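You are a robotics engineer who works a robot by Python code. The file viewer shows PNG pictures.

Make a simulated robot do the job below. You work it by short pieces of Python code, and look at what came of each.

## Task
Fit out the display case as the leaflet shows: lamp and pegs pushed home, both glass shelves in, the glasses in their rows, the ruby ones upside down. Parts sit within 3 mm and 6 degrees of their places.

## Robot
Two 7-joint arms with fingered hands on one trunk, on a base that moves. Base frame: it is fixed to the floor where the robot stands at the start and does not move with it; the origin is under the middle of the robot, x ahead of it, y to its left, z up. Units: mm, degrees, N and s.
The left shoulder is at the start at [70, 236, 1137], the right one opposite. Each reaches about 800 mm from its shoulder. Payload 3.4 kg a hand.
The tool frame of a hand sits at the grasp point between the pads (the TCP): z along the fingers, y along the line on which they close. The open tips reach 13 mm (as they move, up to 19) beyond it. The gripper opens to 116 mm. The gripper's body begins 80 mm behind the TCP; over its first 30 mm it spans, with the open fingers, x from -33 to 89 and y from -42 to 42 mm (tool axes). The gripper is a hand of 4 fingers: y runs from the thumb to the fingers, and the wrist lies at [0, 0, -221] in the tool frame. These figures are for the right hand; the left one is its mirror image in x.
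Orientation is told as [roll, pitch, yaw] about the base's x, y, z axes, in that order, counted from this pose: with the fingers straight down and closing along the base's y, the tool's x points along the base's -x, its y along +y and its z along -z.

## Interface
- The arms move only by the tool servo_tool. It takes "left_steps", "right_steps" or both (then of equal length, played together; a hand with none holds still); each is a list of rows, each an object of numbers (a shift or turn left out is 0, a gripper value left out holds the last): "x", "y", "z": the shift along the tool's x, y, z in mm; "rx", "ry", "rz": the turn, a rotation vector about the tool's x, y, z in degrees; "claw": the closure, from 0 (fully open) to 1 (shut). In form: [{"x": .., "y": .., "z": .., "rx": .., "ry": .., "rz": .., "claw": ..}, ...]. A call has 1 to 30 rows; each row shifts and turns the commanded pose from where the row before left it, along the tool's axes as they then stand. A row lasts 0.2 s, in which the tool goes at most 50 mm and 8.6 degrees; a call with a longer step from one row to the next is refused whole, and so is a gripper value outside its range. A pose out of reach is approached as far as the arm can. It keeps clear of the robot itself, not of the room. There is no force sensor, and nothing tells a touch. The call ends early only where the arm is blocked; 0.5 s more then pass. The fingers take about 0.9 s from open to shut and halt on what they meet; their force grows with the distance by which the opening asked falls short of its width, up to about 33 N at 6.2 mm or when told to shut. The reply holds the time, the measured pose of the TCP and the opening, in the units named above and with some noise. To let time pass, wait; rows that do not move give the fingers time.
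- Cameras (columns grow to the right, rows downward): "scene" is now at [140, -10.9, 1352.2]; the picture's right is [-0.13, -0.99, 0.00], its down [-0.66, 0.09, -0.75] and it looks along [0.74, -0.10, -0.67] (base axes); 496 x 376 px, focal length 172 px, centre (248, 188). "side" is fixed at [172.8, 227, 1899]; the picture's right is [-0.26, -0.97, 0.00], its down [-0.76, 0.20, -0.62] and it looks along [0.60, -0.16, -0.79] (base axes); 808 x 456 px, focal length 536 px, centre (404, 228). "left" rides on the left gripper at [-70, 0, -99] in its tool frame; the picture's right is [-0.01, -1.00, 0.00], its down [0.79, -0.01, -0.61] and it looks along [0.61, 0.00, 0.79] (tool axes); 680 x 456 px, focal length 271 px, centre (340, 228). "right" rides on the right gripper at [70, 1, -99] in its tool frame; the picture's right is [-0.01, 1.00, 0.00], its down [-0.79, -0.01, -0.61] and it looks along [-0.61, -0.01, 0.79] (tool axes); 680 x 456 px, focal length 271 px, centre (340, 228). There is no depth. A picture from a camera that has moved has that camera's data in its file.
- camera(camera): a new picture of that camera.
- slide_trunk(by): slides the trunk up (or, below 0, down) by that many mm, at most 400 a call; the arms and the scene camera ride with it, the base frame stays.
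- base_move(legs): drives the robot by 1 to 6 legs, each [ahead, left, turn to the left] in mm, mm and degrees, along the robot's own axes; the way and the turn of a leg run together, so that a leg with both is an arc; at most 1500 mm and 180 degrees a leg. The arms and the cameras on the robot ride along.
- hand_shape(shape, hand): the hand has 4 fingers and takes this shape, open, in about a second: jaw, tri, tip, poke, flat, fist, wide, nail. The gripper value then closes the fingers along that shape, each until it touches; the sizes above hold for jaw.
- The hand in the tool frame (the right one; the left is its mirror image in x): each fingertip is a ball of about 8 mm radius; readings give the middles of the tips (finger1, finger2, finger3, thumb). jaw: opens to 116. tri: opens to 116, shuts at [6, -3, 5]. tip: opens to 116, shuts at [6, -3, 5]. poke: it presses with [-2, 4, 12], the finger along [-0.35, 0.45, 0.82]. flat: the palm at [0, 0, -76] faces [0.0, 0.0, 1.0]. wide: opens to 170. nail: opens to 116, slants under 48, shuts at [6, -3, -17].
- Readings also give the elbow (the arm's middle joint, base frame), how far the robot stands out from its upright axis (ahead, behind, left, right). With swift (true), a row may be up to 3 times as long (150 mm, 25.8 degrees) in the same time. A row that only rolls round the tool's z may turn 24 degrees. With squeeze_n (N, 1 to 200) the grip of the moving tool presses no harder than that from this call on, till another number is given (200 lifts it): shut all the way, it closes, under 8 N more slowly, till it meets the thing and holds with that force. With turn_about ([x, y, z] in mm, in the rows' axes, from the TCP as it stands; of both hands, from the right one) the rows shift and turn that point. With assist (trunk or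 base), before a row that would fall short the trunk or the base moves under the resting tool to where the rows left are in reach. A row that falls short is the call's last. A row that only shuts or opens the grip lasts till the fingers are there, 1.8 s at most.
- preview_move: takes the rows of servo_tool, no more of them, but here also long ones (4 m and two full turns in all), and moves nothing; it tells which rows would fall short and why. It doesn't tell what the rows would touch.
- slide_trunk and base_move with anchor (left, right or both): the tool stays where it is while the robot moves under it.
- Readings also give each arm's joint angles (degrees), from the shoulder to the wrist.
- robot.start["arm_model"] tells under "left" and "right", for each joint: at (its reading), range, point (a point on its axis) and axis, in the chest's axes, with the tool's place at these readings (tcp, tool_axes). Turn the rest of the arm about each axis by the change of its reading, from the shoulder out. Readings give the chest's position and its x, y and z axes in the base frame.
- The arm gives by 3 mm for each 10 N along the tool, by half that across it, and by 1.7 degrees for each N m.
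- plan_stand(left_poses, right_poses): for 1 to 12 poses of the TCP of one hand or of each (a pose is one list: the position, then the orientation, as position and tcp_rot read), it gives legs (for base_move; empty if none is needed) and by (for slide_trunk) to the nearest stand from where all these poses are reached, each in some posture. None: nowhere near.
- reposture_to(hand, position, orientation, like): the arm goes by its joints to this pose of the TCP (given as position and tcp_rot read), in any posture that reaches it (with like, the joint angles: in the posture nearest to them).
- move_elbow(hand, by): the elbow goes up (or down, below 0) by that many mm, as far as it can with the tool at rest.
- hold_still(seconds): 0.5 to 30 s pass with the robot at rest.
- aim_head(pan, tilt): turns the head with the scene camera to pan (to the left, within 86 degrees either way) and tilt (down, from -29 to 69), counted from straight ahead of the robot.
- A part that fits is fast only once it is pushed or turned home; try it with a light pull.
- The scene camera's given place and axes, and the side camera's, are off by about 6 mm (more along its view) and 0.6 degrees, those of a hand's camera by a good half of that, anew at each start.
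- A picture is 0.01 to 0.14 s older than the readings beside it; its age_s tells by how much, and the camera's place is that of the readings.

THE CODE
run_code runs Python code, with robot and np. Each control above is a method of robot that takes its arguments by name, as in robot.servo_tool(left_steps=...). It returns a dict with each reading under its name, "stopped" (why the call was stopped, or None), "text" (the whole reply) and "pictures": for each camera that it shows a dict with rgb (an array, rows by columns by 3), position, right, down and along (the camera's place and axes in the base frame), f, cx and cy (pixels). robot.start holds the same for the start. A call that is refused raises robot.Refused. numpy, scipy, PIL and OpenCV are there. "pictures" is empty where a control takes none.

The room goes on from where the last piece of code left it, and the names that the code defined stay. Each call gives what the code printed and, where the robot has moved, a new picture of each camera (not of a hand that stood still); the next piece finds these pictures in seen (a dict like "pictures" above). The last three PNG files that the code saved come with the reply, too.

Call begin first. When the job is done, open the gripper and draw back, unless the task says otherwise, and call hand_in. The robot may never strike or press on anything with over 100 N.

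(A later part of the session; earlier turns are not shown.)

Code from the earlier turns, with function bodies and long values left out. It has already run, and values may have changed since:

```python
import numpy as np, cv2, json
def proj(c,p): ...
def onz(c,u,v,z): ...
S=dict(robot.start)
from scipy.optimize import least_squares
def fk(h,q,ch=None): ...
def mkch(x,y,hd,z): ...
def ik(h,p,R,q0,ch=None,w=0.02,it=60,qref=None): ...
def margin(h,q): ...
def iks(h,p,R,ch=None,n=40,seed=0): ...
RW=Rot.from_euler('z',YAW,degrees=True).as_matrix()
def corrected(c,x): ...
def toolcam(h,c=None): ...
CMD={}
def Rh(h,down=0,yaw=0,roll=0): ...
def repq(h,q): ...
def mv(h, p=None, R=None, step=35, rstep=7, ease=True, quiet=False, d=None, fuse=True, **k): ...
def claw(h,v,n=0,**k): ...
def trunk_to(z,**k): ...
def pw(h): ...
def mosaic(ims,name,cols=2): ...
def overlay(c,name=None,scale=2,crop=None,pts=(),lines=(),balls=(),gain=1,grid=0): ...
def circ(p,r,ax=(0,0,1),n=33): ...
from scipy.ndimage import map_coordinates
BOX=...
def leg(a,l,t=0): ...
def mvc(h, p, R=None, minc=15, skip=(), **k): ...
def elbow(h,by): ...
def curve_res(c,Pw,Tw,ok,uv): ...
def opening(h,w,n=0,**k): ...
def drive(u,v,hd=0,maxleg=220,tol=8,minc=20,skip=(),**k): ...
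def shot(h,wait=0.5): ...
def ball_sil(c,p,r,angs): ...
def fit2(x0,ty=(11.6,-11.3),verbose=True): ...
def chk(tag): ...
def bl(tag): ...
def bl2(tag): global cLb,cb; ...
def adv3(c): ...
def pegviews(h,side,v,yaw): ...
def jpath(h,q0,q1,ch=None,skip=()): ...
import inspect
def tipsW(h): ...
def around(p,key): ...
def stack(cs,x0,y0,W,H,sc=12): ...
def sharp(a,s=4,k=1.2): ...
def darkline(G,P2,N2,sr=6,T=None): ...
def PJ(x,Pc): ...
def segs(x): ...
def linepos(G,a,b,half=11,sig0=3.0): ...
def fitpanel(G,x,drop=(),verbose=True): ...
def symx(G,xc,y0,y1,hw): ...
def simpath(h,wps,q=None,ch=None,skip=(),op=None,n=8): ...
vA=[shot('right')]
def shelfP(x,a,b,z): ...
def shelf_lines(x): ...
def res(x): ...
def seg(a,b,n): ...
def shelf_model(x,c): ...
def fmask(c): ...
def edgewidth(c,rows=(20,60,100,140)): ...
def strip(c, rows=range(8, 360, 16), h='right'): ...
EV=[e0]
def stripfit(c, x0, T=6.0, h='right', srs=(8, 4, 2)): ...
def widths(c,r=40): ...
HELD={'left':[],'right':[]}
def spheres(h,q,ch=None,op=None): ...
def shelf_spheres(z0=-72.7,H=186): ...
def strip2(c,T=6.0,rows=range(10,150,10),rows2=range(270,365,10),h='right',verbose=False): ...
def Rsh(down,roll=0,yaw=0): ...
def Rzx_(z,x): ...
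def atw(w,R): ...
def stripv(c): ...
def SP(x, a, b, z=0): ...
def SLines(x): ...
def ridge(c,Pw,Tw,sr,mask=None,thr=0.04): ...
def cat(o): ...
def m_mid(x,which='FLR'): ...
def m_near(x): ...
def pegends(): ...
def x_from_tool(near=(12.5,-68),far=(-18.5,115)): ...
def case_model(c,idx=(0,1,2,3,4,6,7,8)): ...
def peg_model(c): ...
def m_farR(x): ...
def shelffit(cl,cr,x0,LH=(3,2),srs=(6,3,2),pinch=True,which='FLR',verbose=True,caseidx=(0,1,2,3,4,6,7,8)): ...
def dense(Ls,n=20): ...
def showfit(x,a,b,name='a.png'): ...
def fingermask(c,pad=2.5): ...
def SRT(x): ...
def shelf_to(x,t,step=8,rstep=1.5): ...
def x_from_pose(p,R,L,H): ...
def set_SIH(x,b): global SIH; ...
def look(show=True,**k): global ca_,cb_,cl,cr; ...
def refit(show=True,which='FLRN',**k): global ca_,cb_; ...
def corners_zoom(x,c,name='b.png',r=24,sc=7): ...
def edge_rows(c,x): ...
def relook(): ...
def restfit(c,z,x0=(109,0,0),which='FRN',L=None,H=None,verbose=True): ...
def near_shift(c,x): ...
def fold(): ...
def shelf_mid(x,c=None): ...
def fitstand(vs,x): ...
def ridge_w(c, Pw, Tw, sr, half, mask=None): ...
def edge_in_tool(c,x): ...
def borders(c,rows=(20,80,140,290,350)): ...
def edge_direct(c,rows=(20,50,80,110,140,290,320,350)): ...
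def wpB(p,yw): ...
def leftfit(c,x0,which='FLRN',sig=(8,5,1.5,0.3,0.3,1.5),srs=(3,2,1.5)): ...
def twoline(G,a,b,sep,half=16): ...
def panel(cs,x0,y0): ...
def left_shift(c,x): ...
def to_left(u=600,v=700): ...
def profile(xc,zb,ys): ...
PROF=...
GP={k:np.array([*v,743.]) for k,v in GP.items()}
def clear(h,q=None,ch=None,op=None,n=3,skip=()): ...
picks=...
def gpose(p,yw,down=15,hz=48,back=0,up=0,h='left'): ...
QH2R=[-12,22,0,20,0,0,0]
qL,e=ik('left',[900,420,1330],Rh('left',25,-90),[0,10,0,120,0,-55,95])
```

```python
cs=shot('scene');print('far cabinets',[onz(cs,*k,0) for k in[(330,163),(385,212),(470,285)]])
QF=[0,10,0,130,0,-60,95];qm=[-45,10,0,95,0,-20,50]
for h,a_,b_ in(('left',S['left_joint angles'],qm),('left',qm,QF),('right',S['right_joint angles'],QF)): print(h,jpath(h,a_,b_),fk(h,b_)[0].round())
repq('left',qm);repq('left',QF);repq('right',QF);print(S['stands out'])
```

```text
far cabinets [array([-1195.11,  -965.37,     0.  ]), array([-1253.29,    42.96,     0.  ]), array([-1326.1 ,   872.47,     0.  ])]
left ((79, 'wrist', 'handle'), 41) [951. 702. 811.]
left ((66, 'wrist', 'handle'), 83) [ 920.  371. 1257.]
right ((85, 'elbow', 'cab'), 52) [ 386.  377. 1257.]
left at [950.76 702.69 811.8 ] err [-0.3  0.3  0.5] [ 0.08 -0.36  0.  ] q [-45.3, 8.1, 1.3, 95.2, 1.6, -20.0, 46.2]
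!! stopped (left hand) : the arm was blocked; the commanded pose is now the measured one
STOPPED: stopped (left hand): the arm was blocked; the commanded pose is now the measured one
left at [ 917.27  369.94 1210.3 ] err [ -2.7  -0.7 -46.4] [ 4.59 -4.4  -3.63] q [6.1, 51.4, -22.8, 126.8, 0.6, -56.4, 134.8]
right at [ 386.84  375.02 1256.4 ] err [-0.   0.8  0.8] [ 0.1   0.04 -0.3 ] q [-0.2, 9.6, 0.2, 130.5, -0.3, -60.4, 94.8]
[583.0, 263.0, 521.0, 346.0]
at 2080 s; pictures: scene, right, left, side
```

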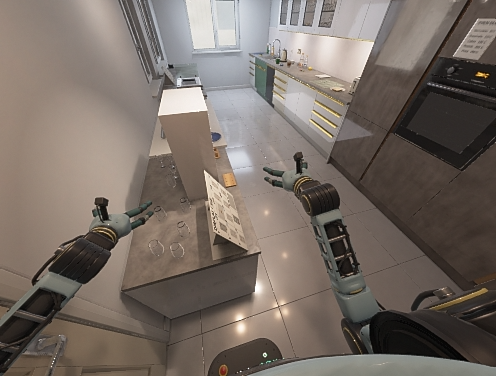

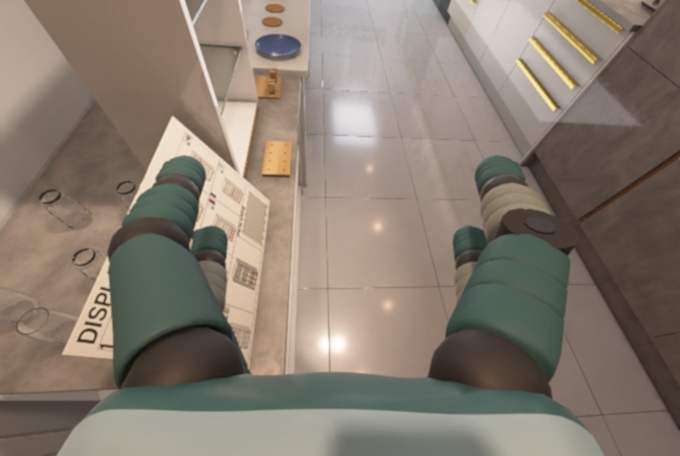

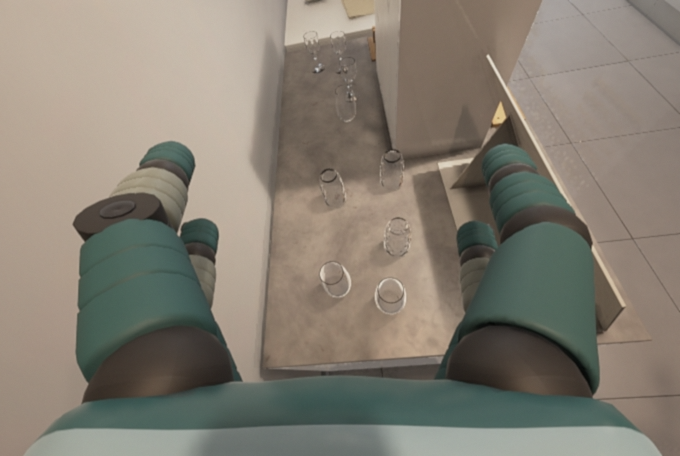

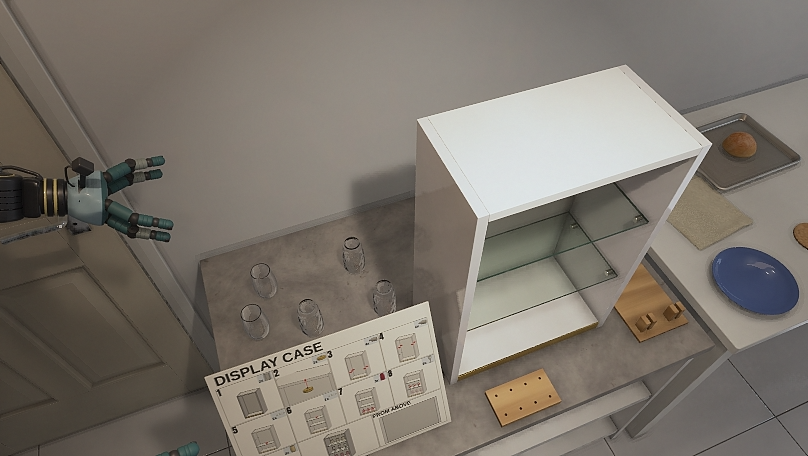

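```python
print('elbow',np.array(S['left_elbow'])@RW)
leg(0.,-70.,0)
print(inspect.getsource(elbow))
elbow('left',-120);print(S['left_joint angles'],np.array(S['left_elbow'])@RW,S['stands out'])
robot.aim_head(pan=75,tilt=25);cs=shot('scene');overlay(cs,'a.png',2)
```

```text
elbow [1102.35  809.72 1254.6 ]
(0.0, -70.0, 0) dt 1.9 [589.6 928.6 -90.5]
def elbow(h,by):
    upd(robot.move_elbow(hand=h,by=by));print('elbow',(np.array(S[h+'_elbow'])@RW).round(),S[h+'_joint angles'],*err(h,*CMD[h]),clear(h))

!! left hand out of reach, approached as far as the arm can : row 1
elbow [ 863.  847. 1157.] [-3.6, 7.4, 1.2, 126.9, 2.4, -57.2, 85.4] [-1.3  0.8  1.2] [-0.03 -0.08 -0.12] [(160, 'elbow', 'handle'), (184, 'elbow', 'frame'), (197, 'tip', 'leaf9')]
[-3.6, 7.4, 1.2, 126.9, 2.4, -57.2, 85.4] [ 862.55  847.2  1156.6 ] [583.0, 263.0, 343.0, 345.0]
at 2086 s; pictures: scene, right, left, side, a.png
```

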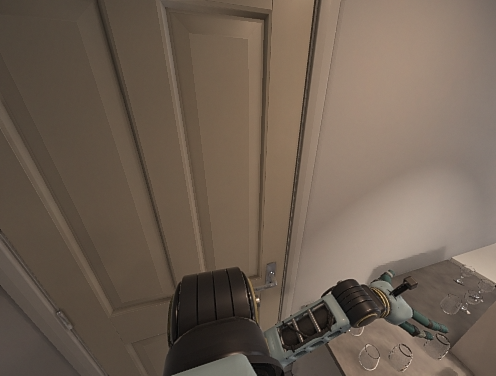

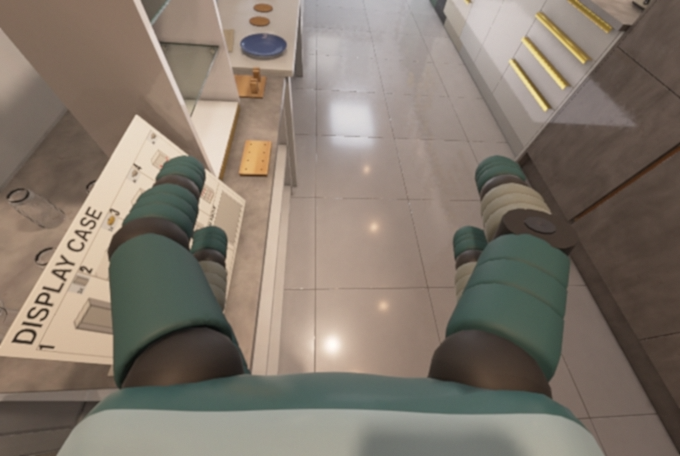

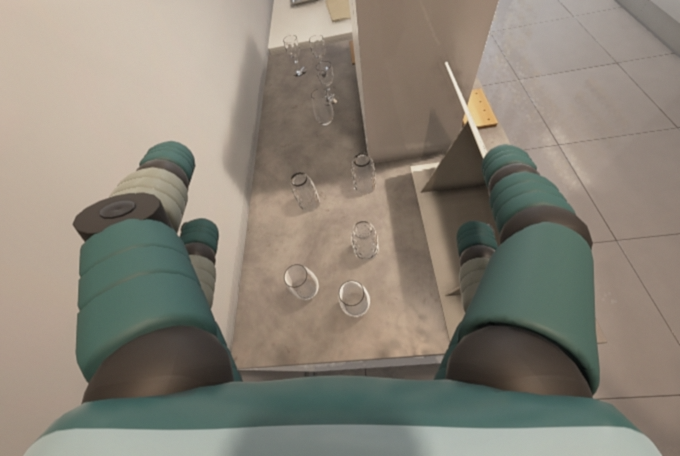

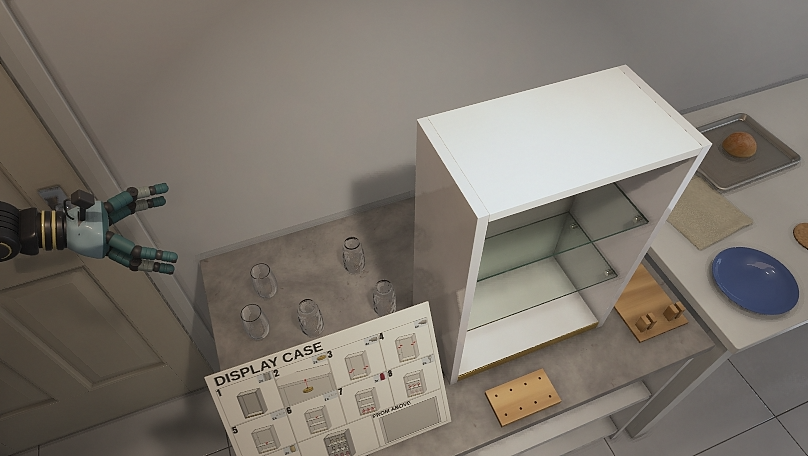

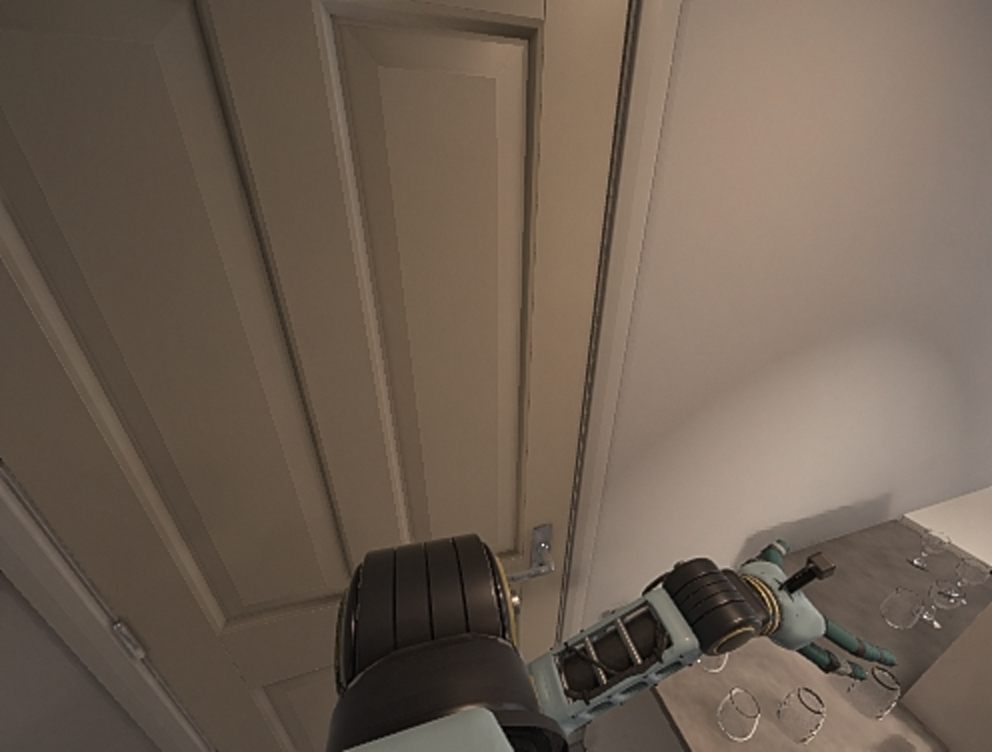

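```python
robot.aim_head(pan=15,tilt=50)
mvc('left',[850,370,1300],Rh('left',30,-90))
drive(660,890,-90)
trunk_to(1090);print(pw('left'),pw('right'),clear('left'),clear('right'))
GV=[]
for p,dn,yw in(([880,330,930],35,-90),([960,330,920],35,-100),([900,210,910],35,-90)):
    mvc('left',p,Rh('left',dn,yw),step=30);GV.append(shot('left'))
def glines(k,p=None,c=None):
    p=GP[k] if p is None else p;pr=PROF[k[:2]];L=[circ(p+[0,0,pr[-1][0]],pr[-1][1],np.array([0,0,1.])),circ(p+[0,0,0],pr[0][1],np.array([0,0,1.]))]
    if c is not None:
        for s in(1,-1): L.append(list(sil(k,p,c,s)[0]))
    return L
def sil(k,p,c,s,z0=None,z1=None,n=24,ax=np.array([0,0,1.])):
    pr=np.array(PROF[k[:2]],float);zs=np.linspace(pr[0,0] if z0 is None else z0,pr[-1,0] if z1 is None else z1,n);r=np.interp(zs,*pr.T);dr=(np.interp(zs+2,*pr.T)-np.interp(zs-2,*pr.T))/4
    d=c['position']-p;hc=d@ax;e1=d-ax*hc;D_=np.linalg.norm(e1);e1/=D_;e2=np.cross(ax,e1)
    cs_=np.clip((r+dr*(hc-zs))/D_,-0.999,0.999);sn=s*np.sqrt(1-cs_**2);P=p+zs[:,None]*ax+r[:,None]*(cs_[:,None]*e1+sn[:,None]*e2)
    return P,np.gradient(P,axis=0)/np.linalg.norm(np.gradient(P,axis=0),axis=1)[:,None]
mosaic([overlay(c,None,1.5,crop=(100,0,580,380),lines=sum([glines(k,None,c) for k in('ru1','ru2','ru3','am1','am2')],[])) for c in GV],'a.png',cols=2)
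```

```text
left -> [ 850.  370. 1300.] err [-3.   1.   0.9] [-0.2  -0.25  0.23] q [ 16   4   4 131   5 -86  90] open 115.5
   clear [(156, 'elbow', 'handle'), (196, 'finger', 'frame'), (226, 'tip', 'wall')] elbow [ 846.  755. 1175.]
base [659.8 888.3 -89.9] legs 1 t 2092.3 clear (86, 'elbow', 'handle', 'left')
chest [ 662.39  888.93 1090.9 ]
[924.92 336.36 962.8 ] [393.49 333.6  916.5 ] [(93, 'wrist', 'handle'), (100, 'tip', 'am2'), (111, 'tip', 'am1')] [(94, 'tip', 'leaf2'), (97, 'tip', 'leaf3'), (100, 'tip', 'leaf1')]
left -> [880. 330. 930.] err [-1.6 -0.6 -0.4] [-0.1  -0.11 -0.14] q [ 15   1  -4 127  -2 -87  93] open 115.5
   clear [(79, 'tip', 'am2'), (84, 'tip', 'am1'), (107, 'tip', 'leaf7')] elbow [900. 720. 836.]
left -> [960. 330. 920.] err [-0.9 -0.3 -2.2] [0.13 0.15 0.15] q [ 15   9  14 123  24 -86  77] open 115.5
   clear [(41, 'fore', 'handle'), (59, 'tip', 'am2'), (63, 'wrist', 'frame')] elbow [951. 727. 835.]
left -> [900. 210. 910.] err [-2.9 -1.1 -0.4] [0.1 0.  0. ] q [ 32   1   0  95   0 -73  90] open 115.5
   clear [(44, 'tip', 'ru2'), (51, 'tip', 'am1'), (75, 'finger', 'am2')] elbow [898. 648. 874.]
at 2103 s; pictures: scene, right, left, side, a.png
```

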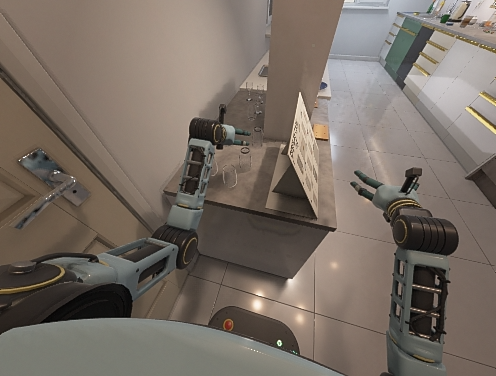

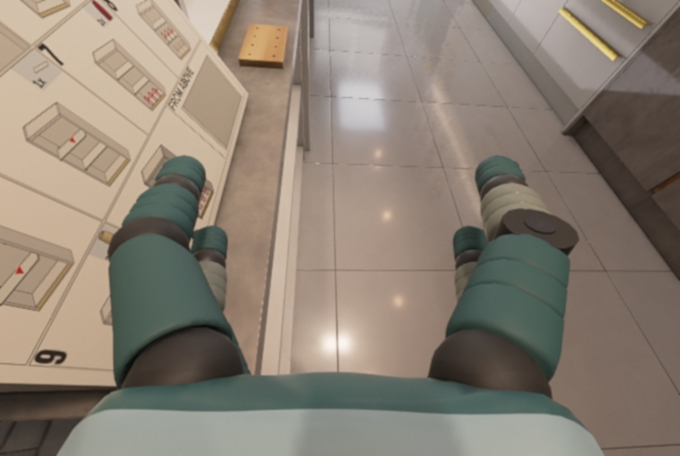

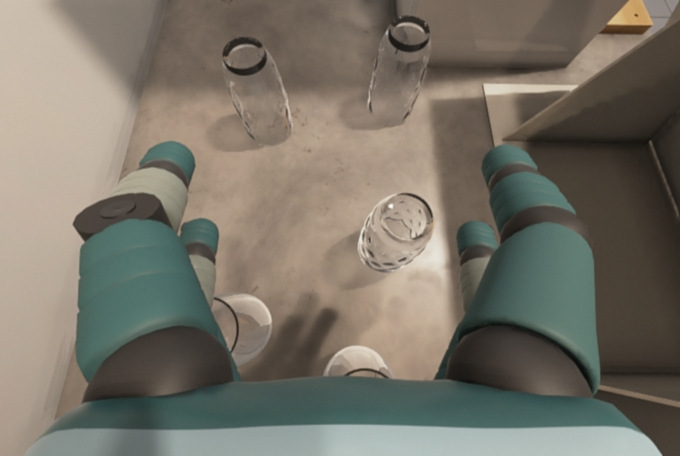

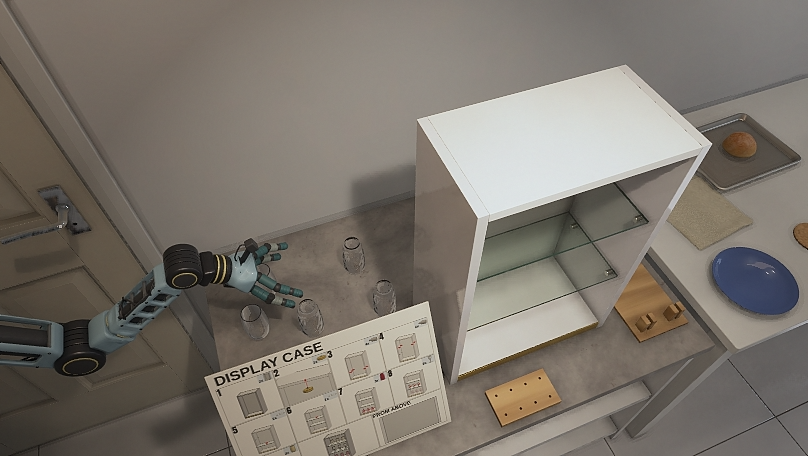

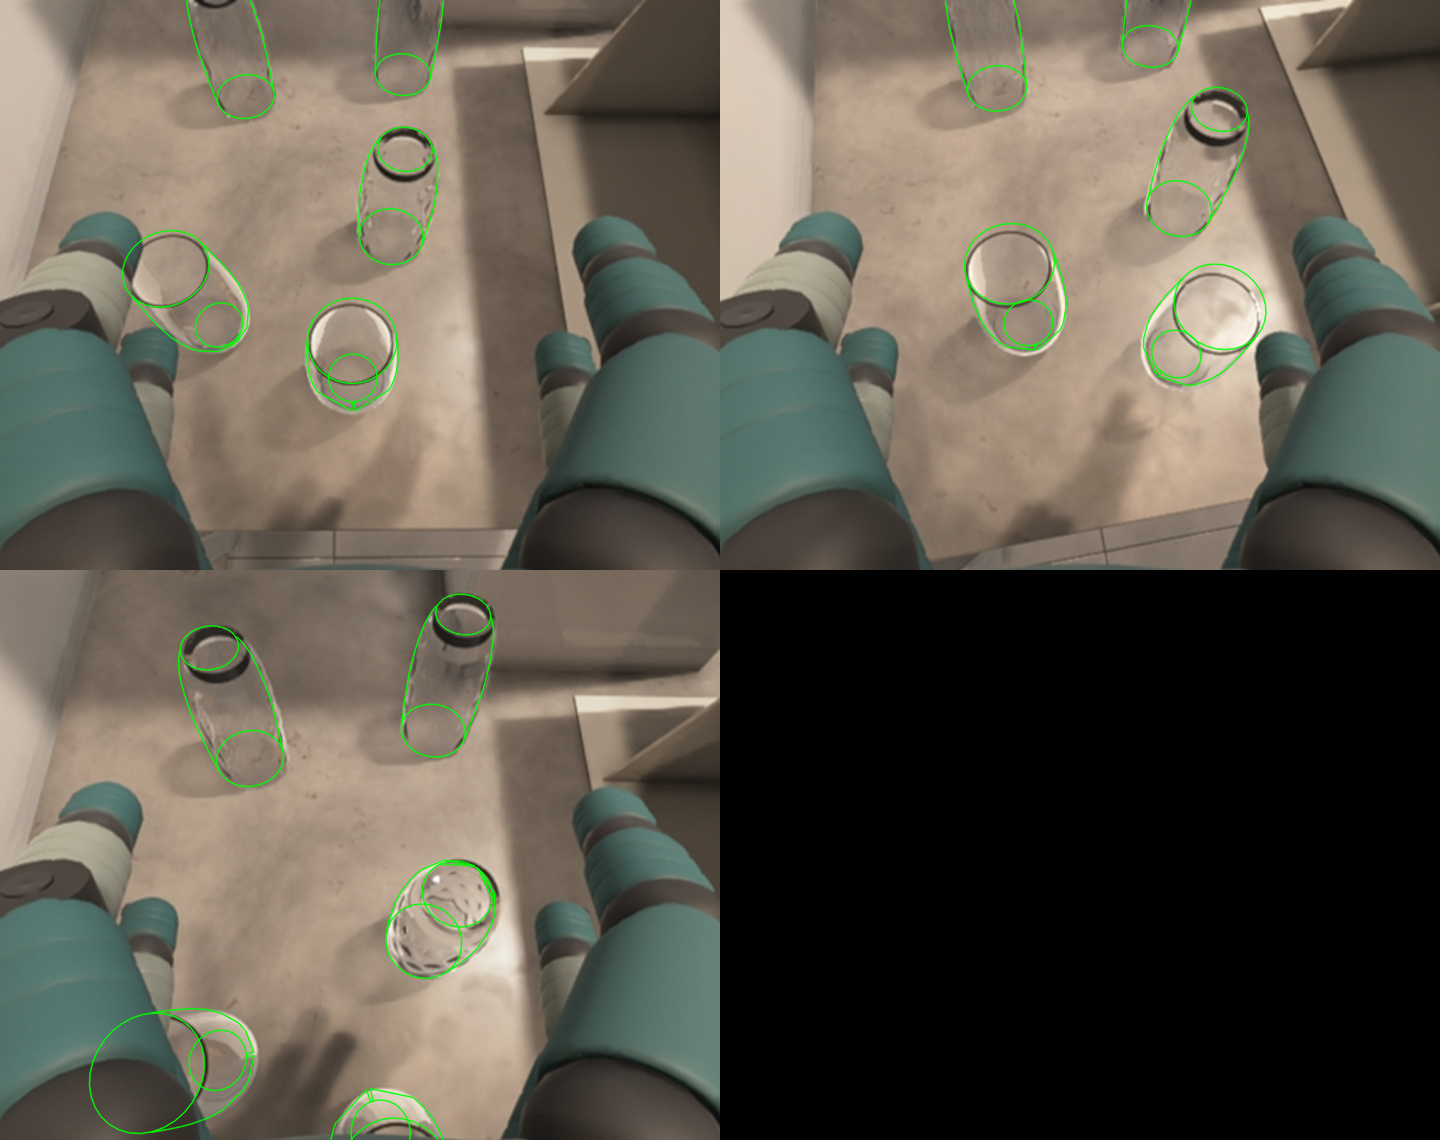

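```python
def ringPT(p,r,n=60,ax=np.array([0,0,1.])):
    t=np.linspace(0,2*np.pi,n,endpoint=False);e1=np.cross(ax,[0,1,0.1]);e1/=np.linalg.norm(e1);e2=np.cross(ax,e1)
    return np.array(p)+r*(np.cos(t)[:,None]*e1+np.sin(t)[:,None]*e2),-np.sin(t)[:,None]*e1+np.cos(t)[:,None]*e2
def dark(c,Pw,Tw,sr,mask=None,thr=0.06,hw=3.5):
    if '_l2' not in c: c['_l2']=np.log(cv2.GaussianBlur(c['rgb'].astype(np.float32).mean(2),(0,0),0.6)+8)
    uv=proj(c,Pw);t=proj(c,Pw+Tw*1e-2)-uv;t/=np.linalg.norm(t,axis=1)[:,None]+1e-12;nn=np.c_[-t[:,1],t[:,0]];m=int(hw*4)
    k=np.arange(-sr-hw,sr+hw+.01,0.25);Q=uv[:,None,None]+k[None,:,None,None]*nn[:,None,None]+np.arange(-1,2)[None,None,:,None]*t[:,None,None]
    pr=map_coordinates(c['_l2'],[Q[...,1],Q[...,0]],order=1,mode='nearest').mean(2);sc=np.minimum(pr[:,:-2*m],pr[:,2*m:])-pr[:,m:-m];kk=k[m:-m];j=sc.argmax(1);mx=sc.max(1)
    w=np.clip(sc-0.6*mx[:,None],0,None)*(abs(kk[None]-kk[j][:,None])<2.5);o=(w*kk).sum(1)/(w.sum(1)+1e-9)
    ok=(mx>thr)&(j>0)&(j<len(kk)-1)&(uv[:,0]>5)&(uv[:,0]<674)&(uv[:,1]>5)&(uv[:,1]<450)&((Pw-c['position'])@c['along']>15)
    if mask is not None: ok&=mask[np.clip(uv[:,1].astype(int),0,455),np.clip(uv[:,0].astype(int),0,679)]>0
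    return ok,uv+o[:,None]*nn
def rimfit(vs,p0,r0,sig=(20,20,20,3),srs=(6,3,2),pri=(.6,.6,.6,.08,.08,.08),verbose=True,pad=1):
    x0=np.r_[p0,r0];y=np.r_[x0,np.zeros(6*len(vs))]
    for sr in srs:
        E=[dark(corrected(c,y[4+6*i:10+6*i]),*ringPT(y[:3],y[3]),sr,fingermask(c,pad) if 'tips' in c else None) for i,c in enumerate(vs)]
        f=lambda y:np.concatenate([curve_res(corrected(c,y[4+6*i:10+6*i]),*ringPT(y[:3],y[3]),*E[i])/0.3 for i,c in enumerate(vs)]+[(y[4:].reshape(-1,6)/pri).ravel()*2,(y[:4]-x0)/sig*2])
        s=least_squares(f,y,loss='soft_l1',x_scale='jac');y=s.x
    if verbose:print('rim',y[:4].round(2),[int(e[0].sum()) for e in E],'res',round(np.median(abs(s.fun))*0.3,2))
    return y[:4]
r2=rimfit(GV[:2]+[vA[2],vA[3]],[880,308,830],22.7);r1=rimfit(GV[:2]+EV,[983,266,830],22.7)
r1=rimfit(GV[:2],[983,266,830],22.7);r2=rimfit(GV[:2],[880,308,830],22.7)
```

```text
rim [880.14 308.11 829.85  22.26] [60, 55, 37, 26] res 0.1
rim [983.39 265.56 832.28  21.96] [44, 60, 60, 60, 60, 60, 60] res 0.11
rim [984.45 264.76 829.88  22.16] [44, 60] res 0.08
rim [880.59 307.53 830.7   22.12] [60, 55] res 0.09
at 2103 s; pictures: none, as the robot has not moved
```

```python
PROF['am']=[(0,17.5),(7,23),(13,25.5),(25,27.8),(38,28.2),(52,27.4),(64,26.2),(76,24.7),(88,22.8)]
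PROF['ru']=[(0,26),(25,26.7),(48,26.5),(58,25.7),(69,24.2),(81,21.7),(88,19.3),(92.5,16.5)]
PROF['st']=[(0,24.5),(2,24.5),(5,5),(10,3),(32,3),(40,5.5),(48,4),(51,10),(55,14.3),(61,18),(67,21),(73,23),(84,24.2),(96,23.9),(107,23)]
RIM={'am':(88,22.2)}
GP['am2'][:2]=(880.3,307.8);GP['am1'][:2]=(984,265.2)
def rim_rel(h,k,c=None,zb=None,p0=None,srs=(6,3,2)):
    c=c or shot(h);H,r=RIM[k[:2]];p0=GP[k] if p0 is None else p0
    y=rimfit([c],p0+[0,0,H],r,sig=(20,20,1.0,0.05),srs=srs,pri=(.01,.01,.01,.002,.002,.002));p,R=c['tool']
    return y[:3]-[0,0,H],c
def grasp_err(h,pg,c,hz):
    # horizontal error of the glass axis from the pinch line: along the hand, sideways (tool y)
    p,R=c['tool'];q=p+R[:,2]*4.5;f=np.r_[R[:2,2],0];f/=np.linalg.norm(f);s=np.r_[R[:2,1],0];s/=np.linalg.norm(s);d=pg-q
    print('  axis ahead %.1f side %.1f pinch height %.1f'%(d@f,d@s,q[2]-pg[2]));return d@f,d@s,f,s
mvc('left',[885,390,910],Rh('left',22,-90));opening('left',84)
mvc('left',*gpose(GP['am2'],-90,hz=46,back=65,up=8),step=20,minc=8)
pg,c=rim_rel('left','am2');grasp_err('left',pg,c,46)
mvc('left',*gpose(np.r_[pg[:2],743],-90,hz=46,back=0),step=12,minc=5,skip=('am2',))
pg,c=rim_rel('left','am2');e=grasp_err('left',pg,c,46)
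overlay(c,'a.png',1.8,lines=glines('am2',pg,c))
```

```text
left -> [885. 390. 910.] err [-0.3 -1.5 -0.5] [-0.  -0.   0.1] q [-10   1  -3 141  -3 -63  93] open 115.5
   clear [(87, 'tip', 'am2'), (110, 'tip', 'am1'), (113, 'tip', 'leaf7')] elbow [899. 844. 817.]
left opening 84.1 [[-19.0, 48.8, 4.2], [19.1, 49.9, 5.3], [18.5, -49.5, 4.7], [-19.0, -49.9, 4.7]]
left -> [880.3  377.15 798.16] err [-0.5 -2.1  0.7] [-0.1  -0.13  0.08] q [-22  -1  -3 123  -7 -26  95] open 84.6
   clear [(30, 'tip', 'table'), (42, 'tip', 'am2'), (79, 'tip', 'am1')] elbow [890. 895. 825.]
rim [880.49 304.29 830.45  22.2 ] [55] res 0.22
  axis ahead 66.4 side 0.7 pinch height 55.1
left -> [880.49 308.64 790.16] err [-1.8 -2.1 -0.1] [-0.   -0.1   0.09] q [ -7  -1  -3 108  -7 -27  96] open 84.6
   clear [(16, 'box', 'table'), (27, 'tip', 'am1'), (80, 'tip', 'ru2')] elbow [894. 827. 818.]
rim [880.05 306.07 831.09  22.2 ] [60] res 0.16
  axis ahead -4.2 side 1.7 pinch height 46.1
at 2112 s; pictures: scene, left, side, a.png
```

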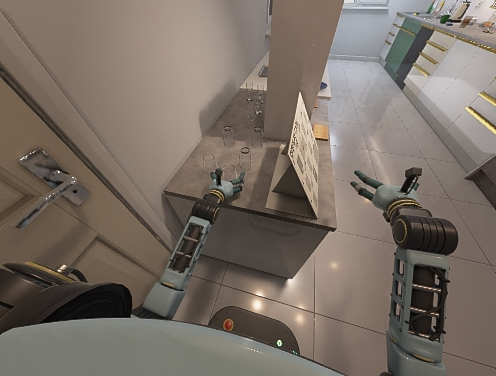

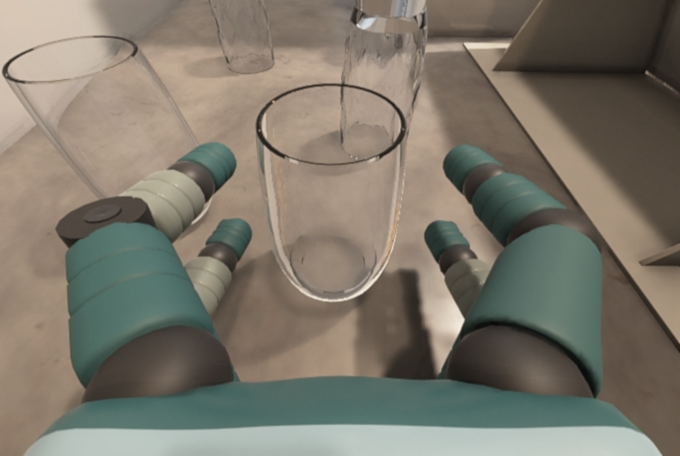

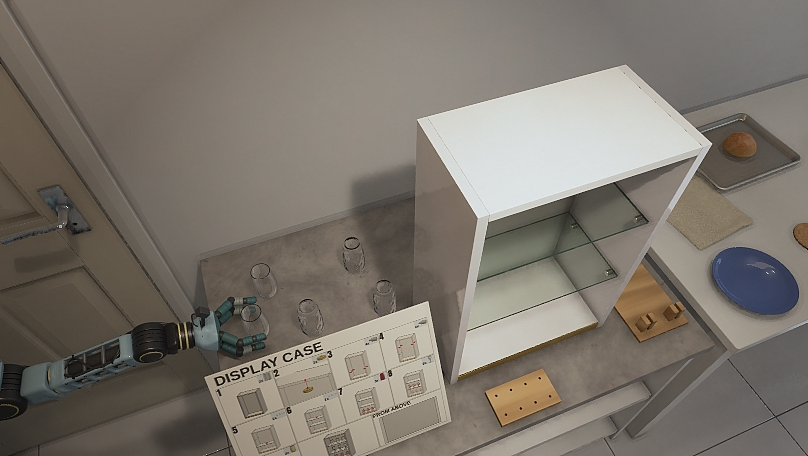

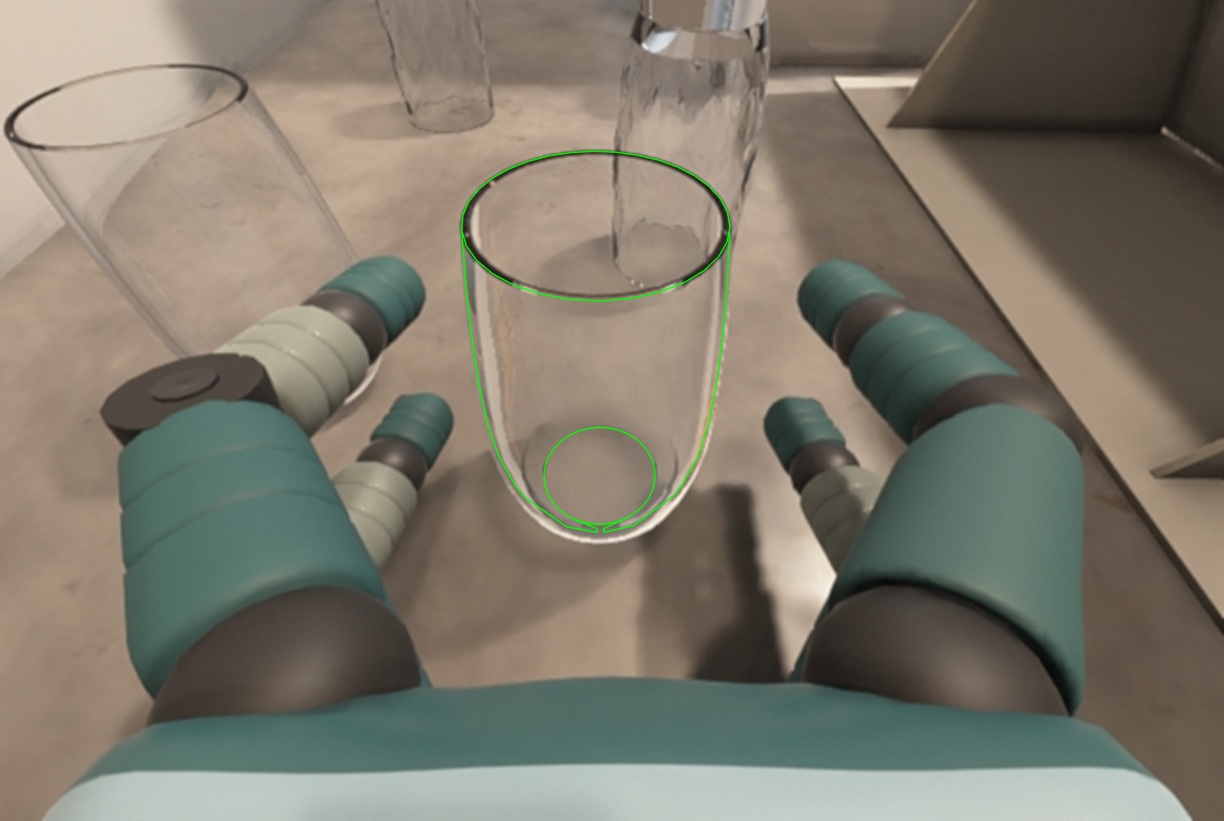

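```python
y=rimfit(GV[:2]+[c,vA[2],vA[3]],[880,307,831],22.1,srs=(4,3,2));RIM['am']=(round(y[2]-743,1),round(y[3],2));print(RIM)
def centre(h,k,hz,aim=-0.5,tol=0.5,meas=None,n=4):
    for i in range(n):
        pg,c=(meas or rim_rel)(h,k);a_,s_,f,s=grasp_err(h,pg,c,hz);GP[k][:2]=pg[:2]
        if abs(a_-aim)<tol*1.6 and abs(s_)<tol:break
        assert abs(a_)<9 and abs(s_)<6
        mv(h,d=f*(a_-aim)+s*s_,step=3,quiet=True)
    return pg,c
pg,c=centre('left','am2',46)
opening('left',66);claw('left',1,squeeze_n=7)
pg,c1=rim_rel('left','am2');grasp_err('left',pg,c1,46)
mv('left',d=[0,0,12],step=4);pg2,c2=rim_rel('left','am2',p0=pg+[0,0,12]);grasp_err('left',pg2,c2,46)
mosaic([c1,c2],'a.png')
```

```text
rim [880.16 307.85 830.15  22.22] [60, 55, 60, 37, 26] res 0.13
{'am': (np.float64(87.2), np.float64(22.22))}
rim [880.07 306.02 831.07  22.22] [60] res 0.17
  axis ahead -4.0 side 1.7 pinch height 45.4
rim [880.76 307.5  831.17  22.22] [60] res 0.18
  axis ahead 0.3 side -0.7 pinch height 46.0
rim [880.71 307.56 831.22  22.22] [60] res 0.21
  axis ahead 0.2 side -0.6 pinch height 45.9
rim [881.4  305.77 831.09  22.22] [60] res 0.19
  axis ahead -0.8 side -0.7 pinch height 45.0
left opening 65.9 [[-19.5, 40.6, 5.4], [19.1, 40.6, 4.4], [19.3, -40.9, 5.1], [-18.3, -40.3, 4.6]]
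left opening 46.1 [[-19.1, 29.9, 3.1], [18.9, 33.8, 3.5], [18.4, -32.8, 3.7], [-19.0, -29.4, 4.3]]
rim [879.02 307.83 831.14  22.22] [60] res 0.3
  axis ahead -1.0 side -1.1 pinch height 44.8
left -> [880.27 310.93 802.16] err [-1.2 -1.6 -2.3] [-0.   -0.1   0.09] q [ -7   0  -3 111  -6 -29  95] open 46.1
rim [878.53 308.01 842.69  22.22] [60] res 0.4
  axis ahead -3.0 side -0.6 pinch height 43.2
at 2122 s; pictures: scene, left, side, a.png
```

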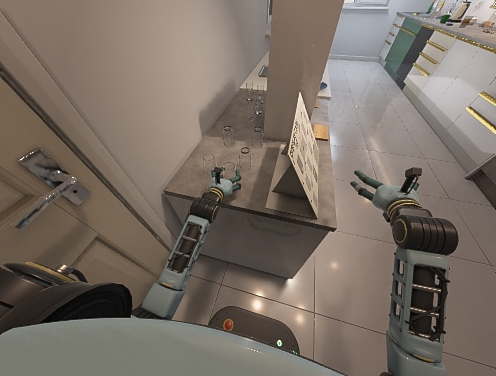

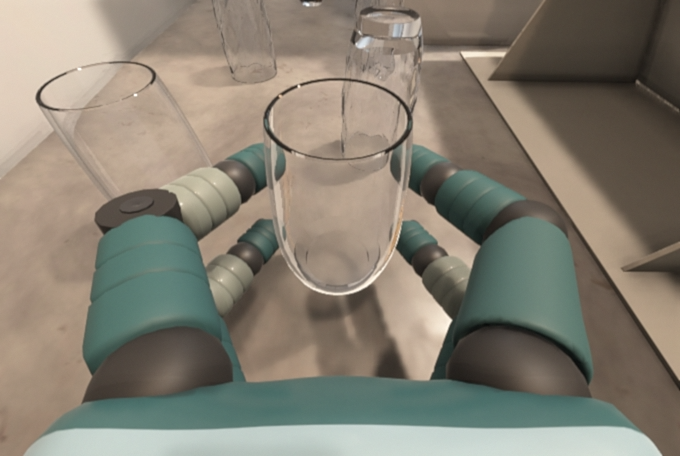

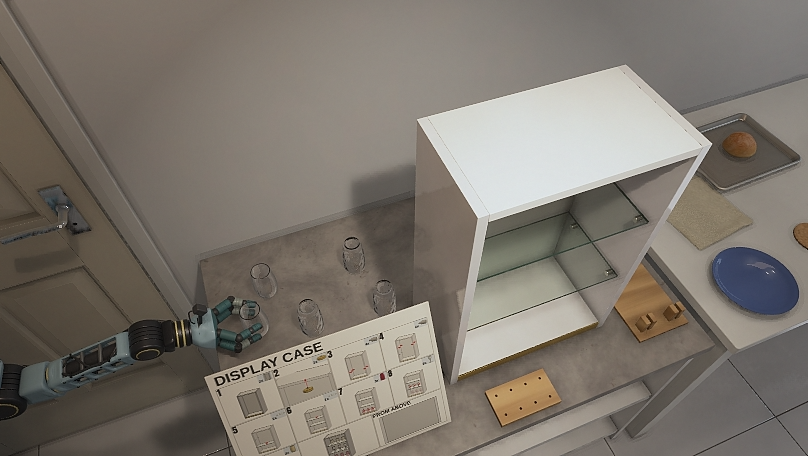

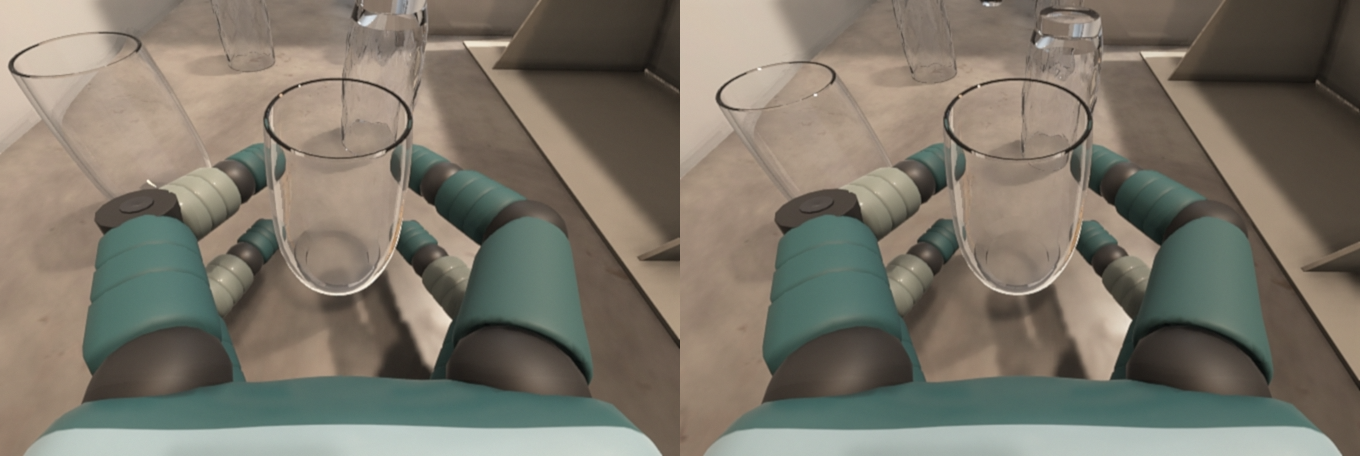

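```python
def rim_tool(c,k,y0=None,srs=(6,3,2),verbose=True):
    h=c['h'];tc=toolcam(h,c);H,r=RIM[k[:2]];sx=-1 if h=='left' else 1;p,R=c['tool'];up=R[2];m=fingermask(c,0.5)
    y=np.r_[(np.array([0,0,4.5])+up*(H-46)),0,0] if y0 is None else np.array(y0)
    def ax(y):
        a=up+np.radians(y[3])*np.cross(up,[0,1,0])*sx+np.radians(y[4])*np.array([0,1,0]);return a/np.linalg.norm(a)
    for sr in srs:
        E=dark(tc,*ringPT(y[:3],r,ax=ax(y)),sr,m);s=least_squares(lambda y:np.r_[curve_res(tc,*ringPT(y[:3],r,ax=ax(y)),*E)/0.3,y[3:]/10],y,loss='soft_l1',x_scale='jac');y=s.x
    base=y[:3]-ax(y)*H;f=np.cross(up,[0,1,0])*sx
    if verbose:print('  rim(tool)',y[:3].round(2),'tilt fwd %.1f side %.1f'%tuple(y[3:]),'base: ahead %.1f side %.1f below %.1f'%((base-[0,0,4.5])@f,base[1],-(base-[0,0,4.5])@up),'n',int(E[0].sum()),'res %.2f'%(np.median(abs(s.fun))*0.3))
    return y,base
for c_ in(c,c1,c2): rim_tool(c_,'am2')
def held_glass(k,hz,down=15,h='left'):
    sx=-1 if h=='left' else 1;up=np.array([sx*np.cos(np.radians(down)),0,-np.sin(np.radians(down))]);H=PROF[k[:2]][-1][0];r=max(x[1] for x in PROF[k[:2]]);f=np.cross(up,[0,1,0]);o=[]
    for z in(-hz+2,-hz/2,0,H-hz-2):
        for t in np.linspace(0,2*np.pi,8,endpoint=False): o.append((tuple(np.array([0,0,4.5])+up*z+(r-2)*(np.cos(t)*f+np.sin(t)*np.array([0,1,0]))),2))
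    HELD[h]=o;GP[k]=None
held_glass('am2',46)
zg=CMD['left'][0][2]-12
mvc('left',[890,356,zg+14],None,step=12,minc=8)
mvc('left',[1000,354,zg+14],None,step=15,minc=8);rim_tool(shot('left'),'am2')
mv('left',[1000,354,zg+2],step=4);mv('left',[1000,354,zg-0.5],step=1.5);rim_tool(shot('left'),'am2')
opening('left',62);opening('left',82);HELD['left']=[]
GP['am2']=np.array([1000,350,743.]);c=shot('left');rim_tool(c,'am2');pg,c=rim_rel('left','am2',c)
```

```text
rim(tool) [-41.21   0.97  -8.57] tilt fwd 0.5 side -0.0 base: ahead -2.7 side 0.8 below 44.0 n 60 res 0.29
  rim(tool) [-41.46   0.37  -9.26] tilt fwd -0.2 side 0.2 base: ahead -2.2 side -0.0 below 43.6 n 60 res 0.29
  rim(tool) [-41.29   0.36  -9.48] tilt fwd -0.7 side 0.1 base: ahead -1.8 side 0.0 below 43.7 n 60 res 0.35
left -> [890.   356.   804.16] err [-2.1 -1.8 -0.7] [-0.   -0.08 -0.01] q [-16   1  -2 120  -5 -28  95] open 46.0
   clear [(17, 'held', 'table'), (66, 'tip', 'am1'), (115, 'held', 'ru2')] elbow [899. 869. 821.]
left -> [1000.    354.    804.16] err [-1.4 -0.9 -1. ] [-0.   -0.08 -0.01] q [-18  22   8 116  16 -24  98] open 45.7
   clear [(16, 'held', 'table'), (30, 'held', 'am1'), (42, 'elbow', 'frame')] elbow [999. 873. 843.]
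  rim(tool) [-41.03   0.37  -9.89] tilt fwd -1.3 side 0.0 base: ahead -1.4 side 0.2 below 43.8 n 60 res 0.32
left -> [1000.    354.    792.16] err [ 0.8  0.3 -0.8] [-0.   -0.08 -0.01] q [-18  22   7 114  16 -22  97] open 45.7
left -> [1000.    354.    789.66] err [-0.3  0.1 -1. ] [-0.   -0.08 -0.01] q [-18  22   7 114  16 -21  97] open 45.7
  rim(tool) [-41.03   0.35  -9.89] tilt fwd -1.3 side -0.1 base: ahead -1.3 side 0.3 below 43.8 n 60 res 0.34
left opening 61.4 [[-19.9, 38.9, 5.2], [19.4, 39.3, 4.7], [17.8, -39.8, 3.4], [-19.1, -38.9, 4.9]]
left opening 80.7 [[-18.6, 49.6, 4.7], [19.3, 48.8, 4.7], [19.5, -48.8, 5.0], [-18.6, -48.9, 5.2]]
  rim(tool) [-41.08   0.1   -6.23] tilt fwd 0.5 side 0.1 base: ahead -0.5 side -0.1 below 44.7 n 58 res 0.26
rim [998.31 348.32 829.86  22.22] [58] res 0.11
at 2133 s; pictures: scene, left, side
```

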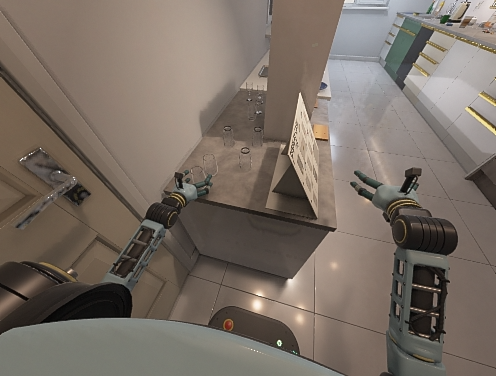

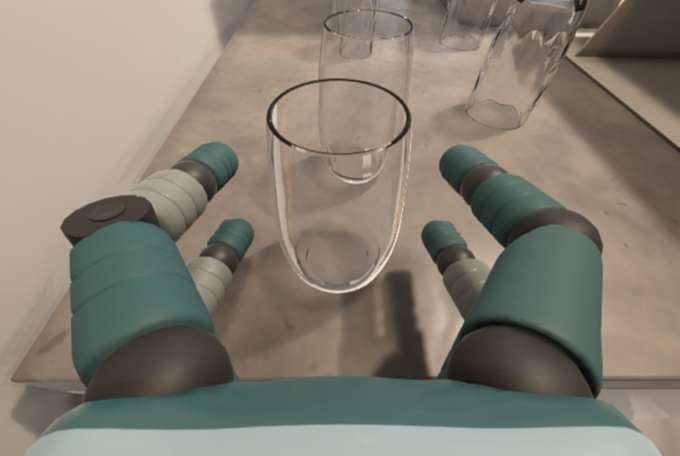

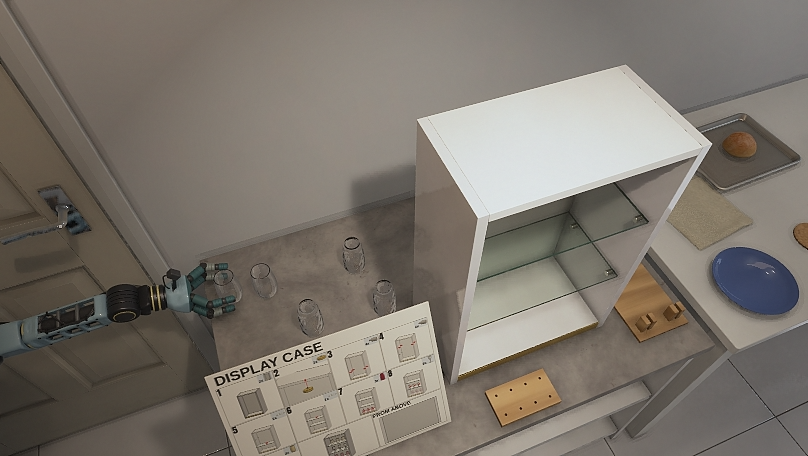

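```python
GP['am2'][:2]=pg[:2]
mvc('left',CMD['left'][0]+[0,55,6],None,step=15,minc=8,skip=('am2',))
mvc('left',[870,400,815],Rh('left',14,-90),step=25,minc=10)
mvc('left',*gpose(GP['ru2'],-90,down=12,hz=47,back=70,up=6),step=25,minc=8);ra=shot('left')
mvc('left',*gpose(GP['ru2'],-90,down=12,hz=47,back=2),step=12,minc=5,skip=('ru2',));rb=shot('left')
mosaic([overlay(c,None,3,crop=(230,y0,450,y0+300),lines=ln) for c,y0 in((ra,-20),(rb,30)) for ln in((),glines('ru2',None,c))],'a.png',cols=2)
```

```text
left -> [1000.    409.    795.66] err [-3.  -0.3  0.5] [-0.   -0.08 -0.01] q [-31  20  11 124  17 -20  97] open 80.8
   clear [(28, 'tip', 'table'), (47, 'elbow', 'frame'), (77, 'elbow', 'wall')] elbow [999. 928. 858.]
left -> [870. 400. 815.] err [ 0.3 -0.6  0.7] [ 0.1   0.02 -0.3 ] q [-27  -4  -4 129  -6 -26  91] open 80.8
   clear [(47, 'tip', 'table'), (56, 'tip', 'am2'), (98, 'tip', 'leafbase')] elbow [877. 921. 834.]
left -> [849.   260.4  796.94] err [-0.5 -0.2  0.5] [ 0.1  -0.11 -0.31] q [  2  -8  -2  98 -10 -22  92] open 80.8
   clear [(18, 'box', 'table'), (45, 'tip', 'ru2'), (48, 'finger', 'am1')] elbow [857. 781. 819.]
left -> [849.   192.4  790.94] err [-0.1 -0.5 -1. ] [ 0.2  -0.11 -0.21] q [ 17  -9   1  78 -10 -17  91] open 80.8
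   clear [(11, 'box', 'table'), (50, 'finger', 'am1'), (67, 'finger', 'leafbase')] elbow [855. 714. 839.]
at 2142 s; pictures: scene, left, side, a.png
```

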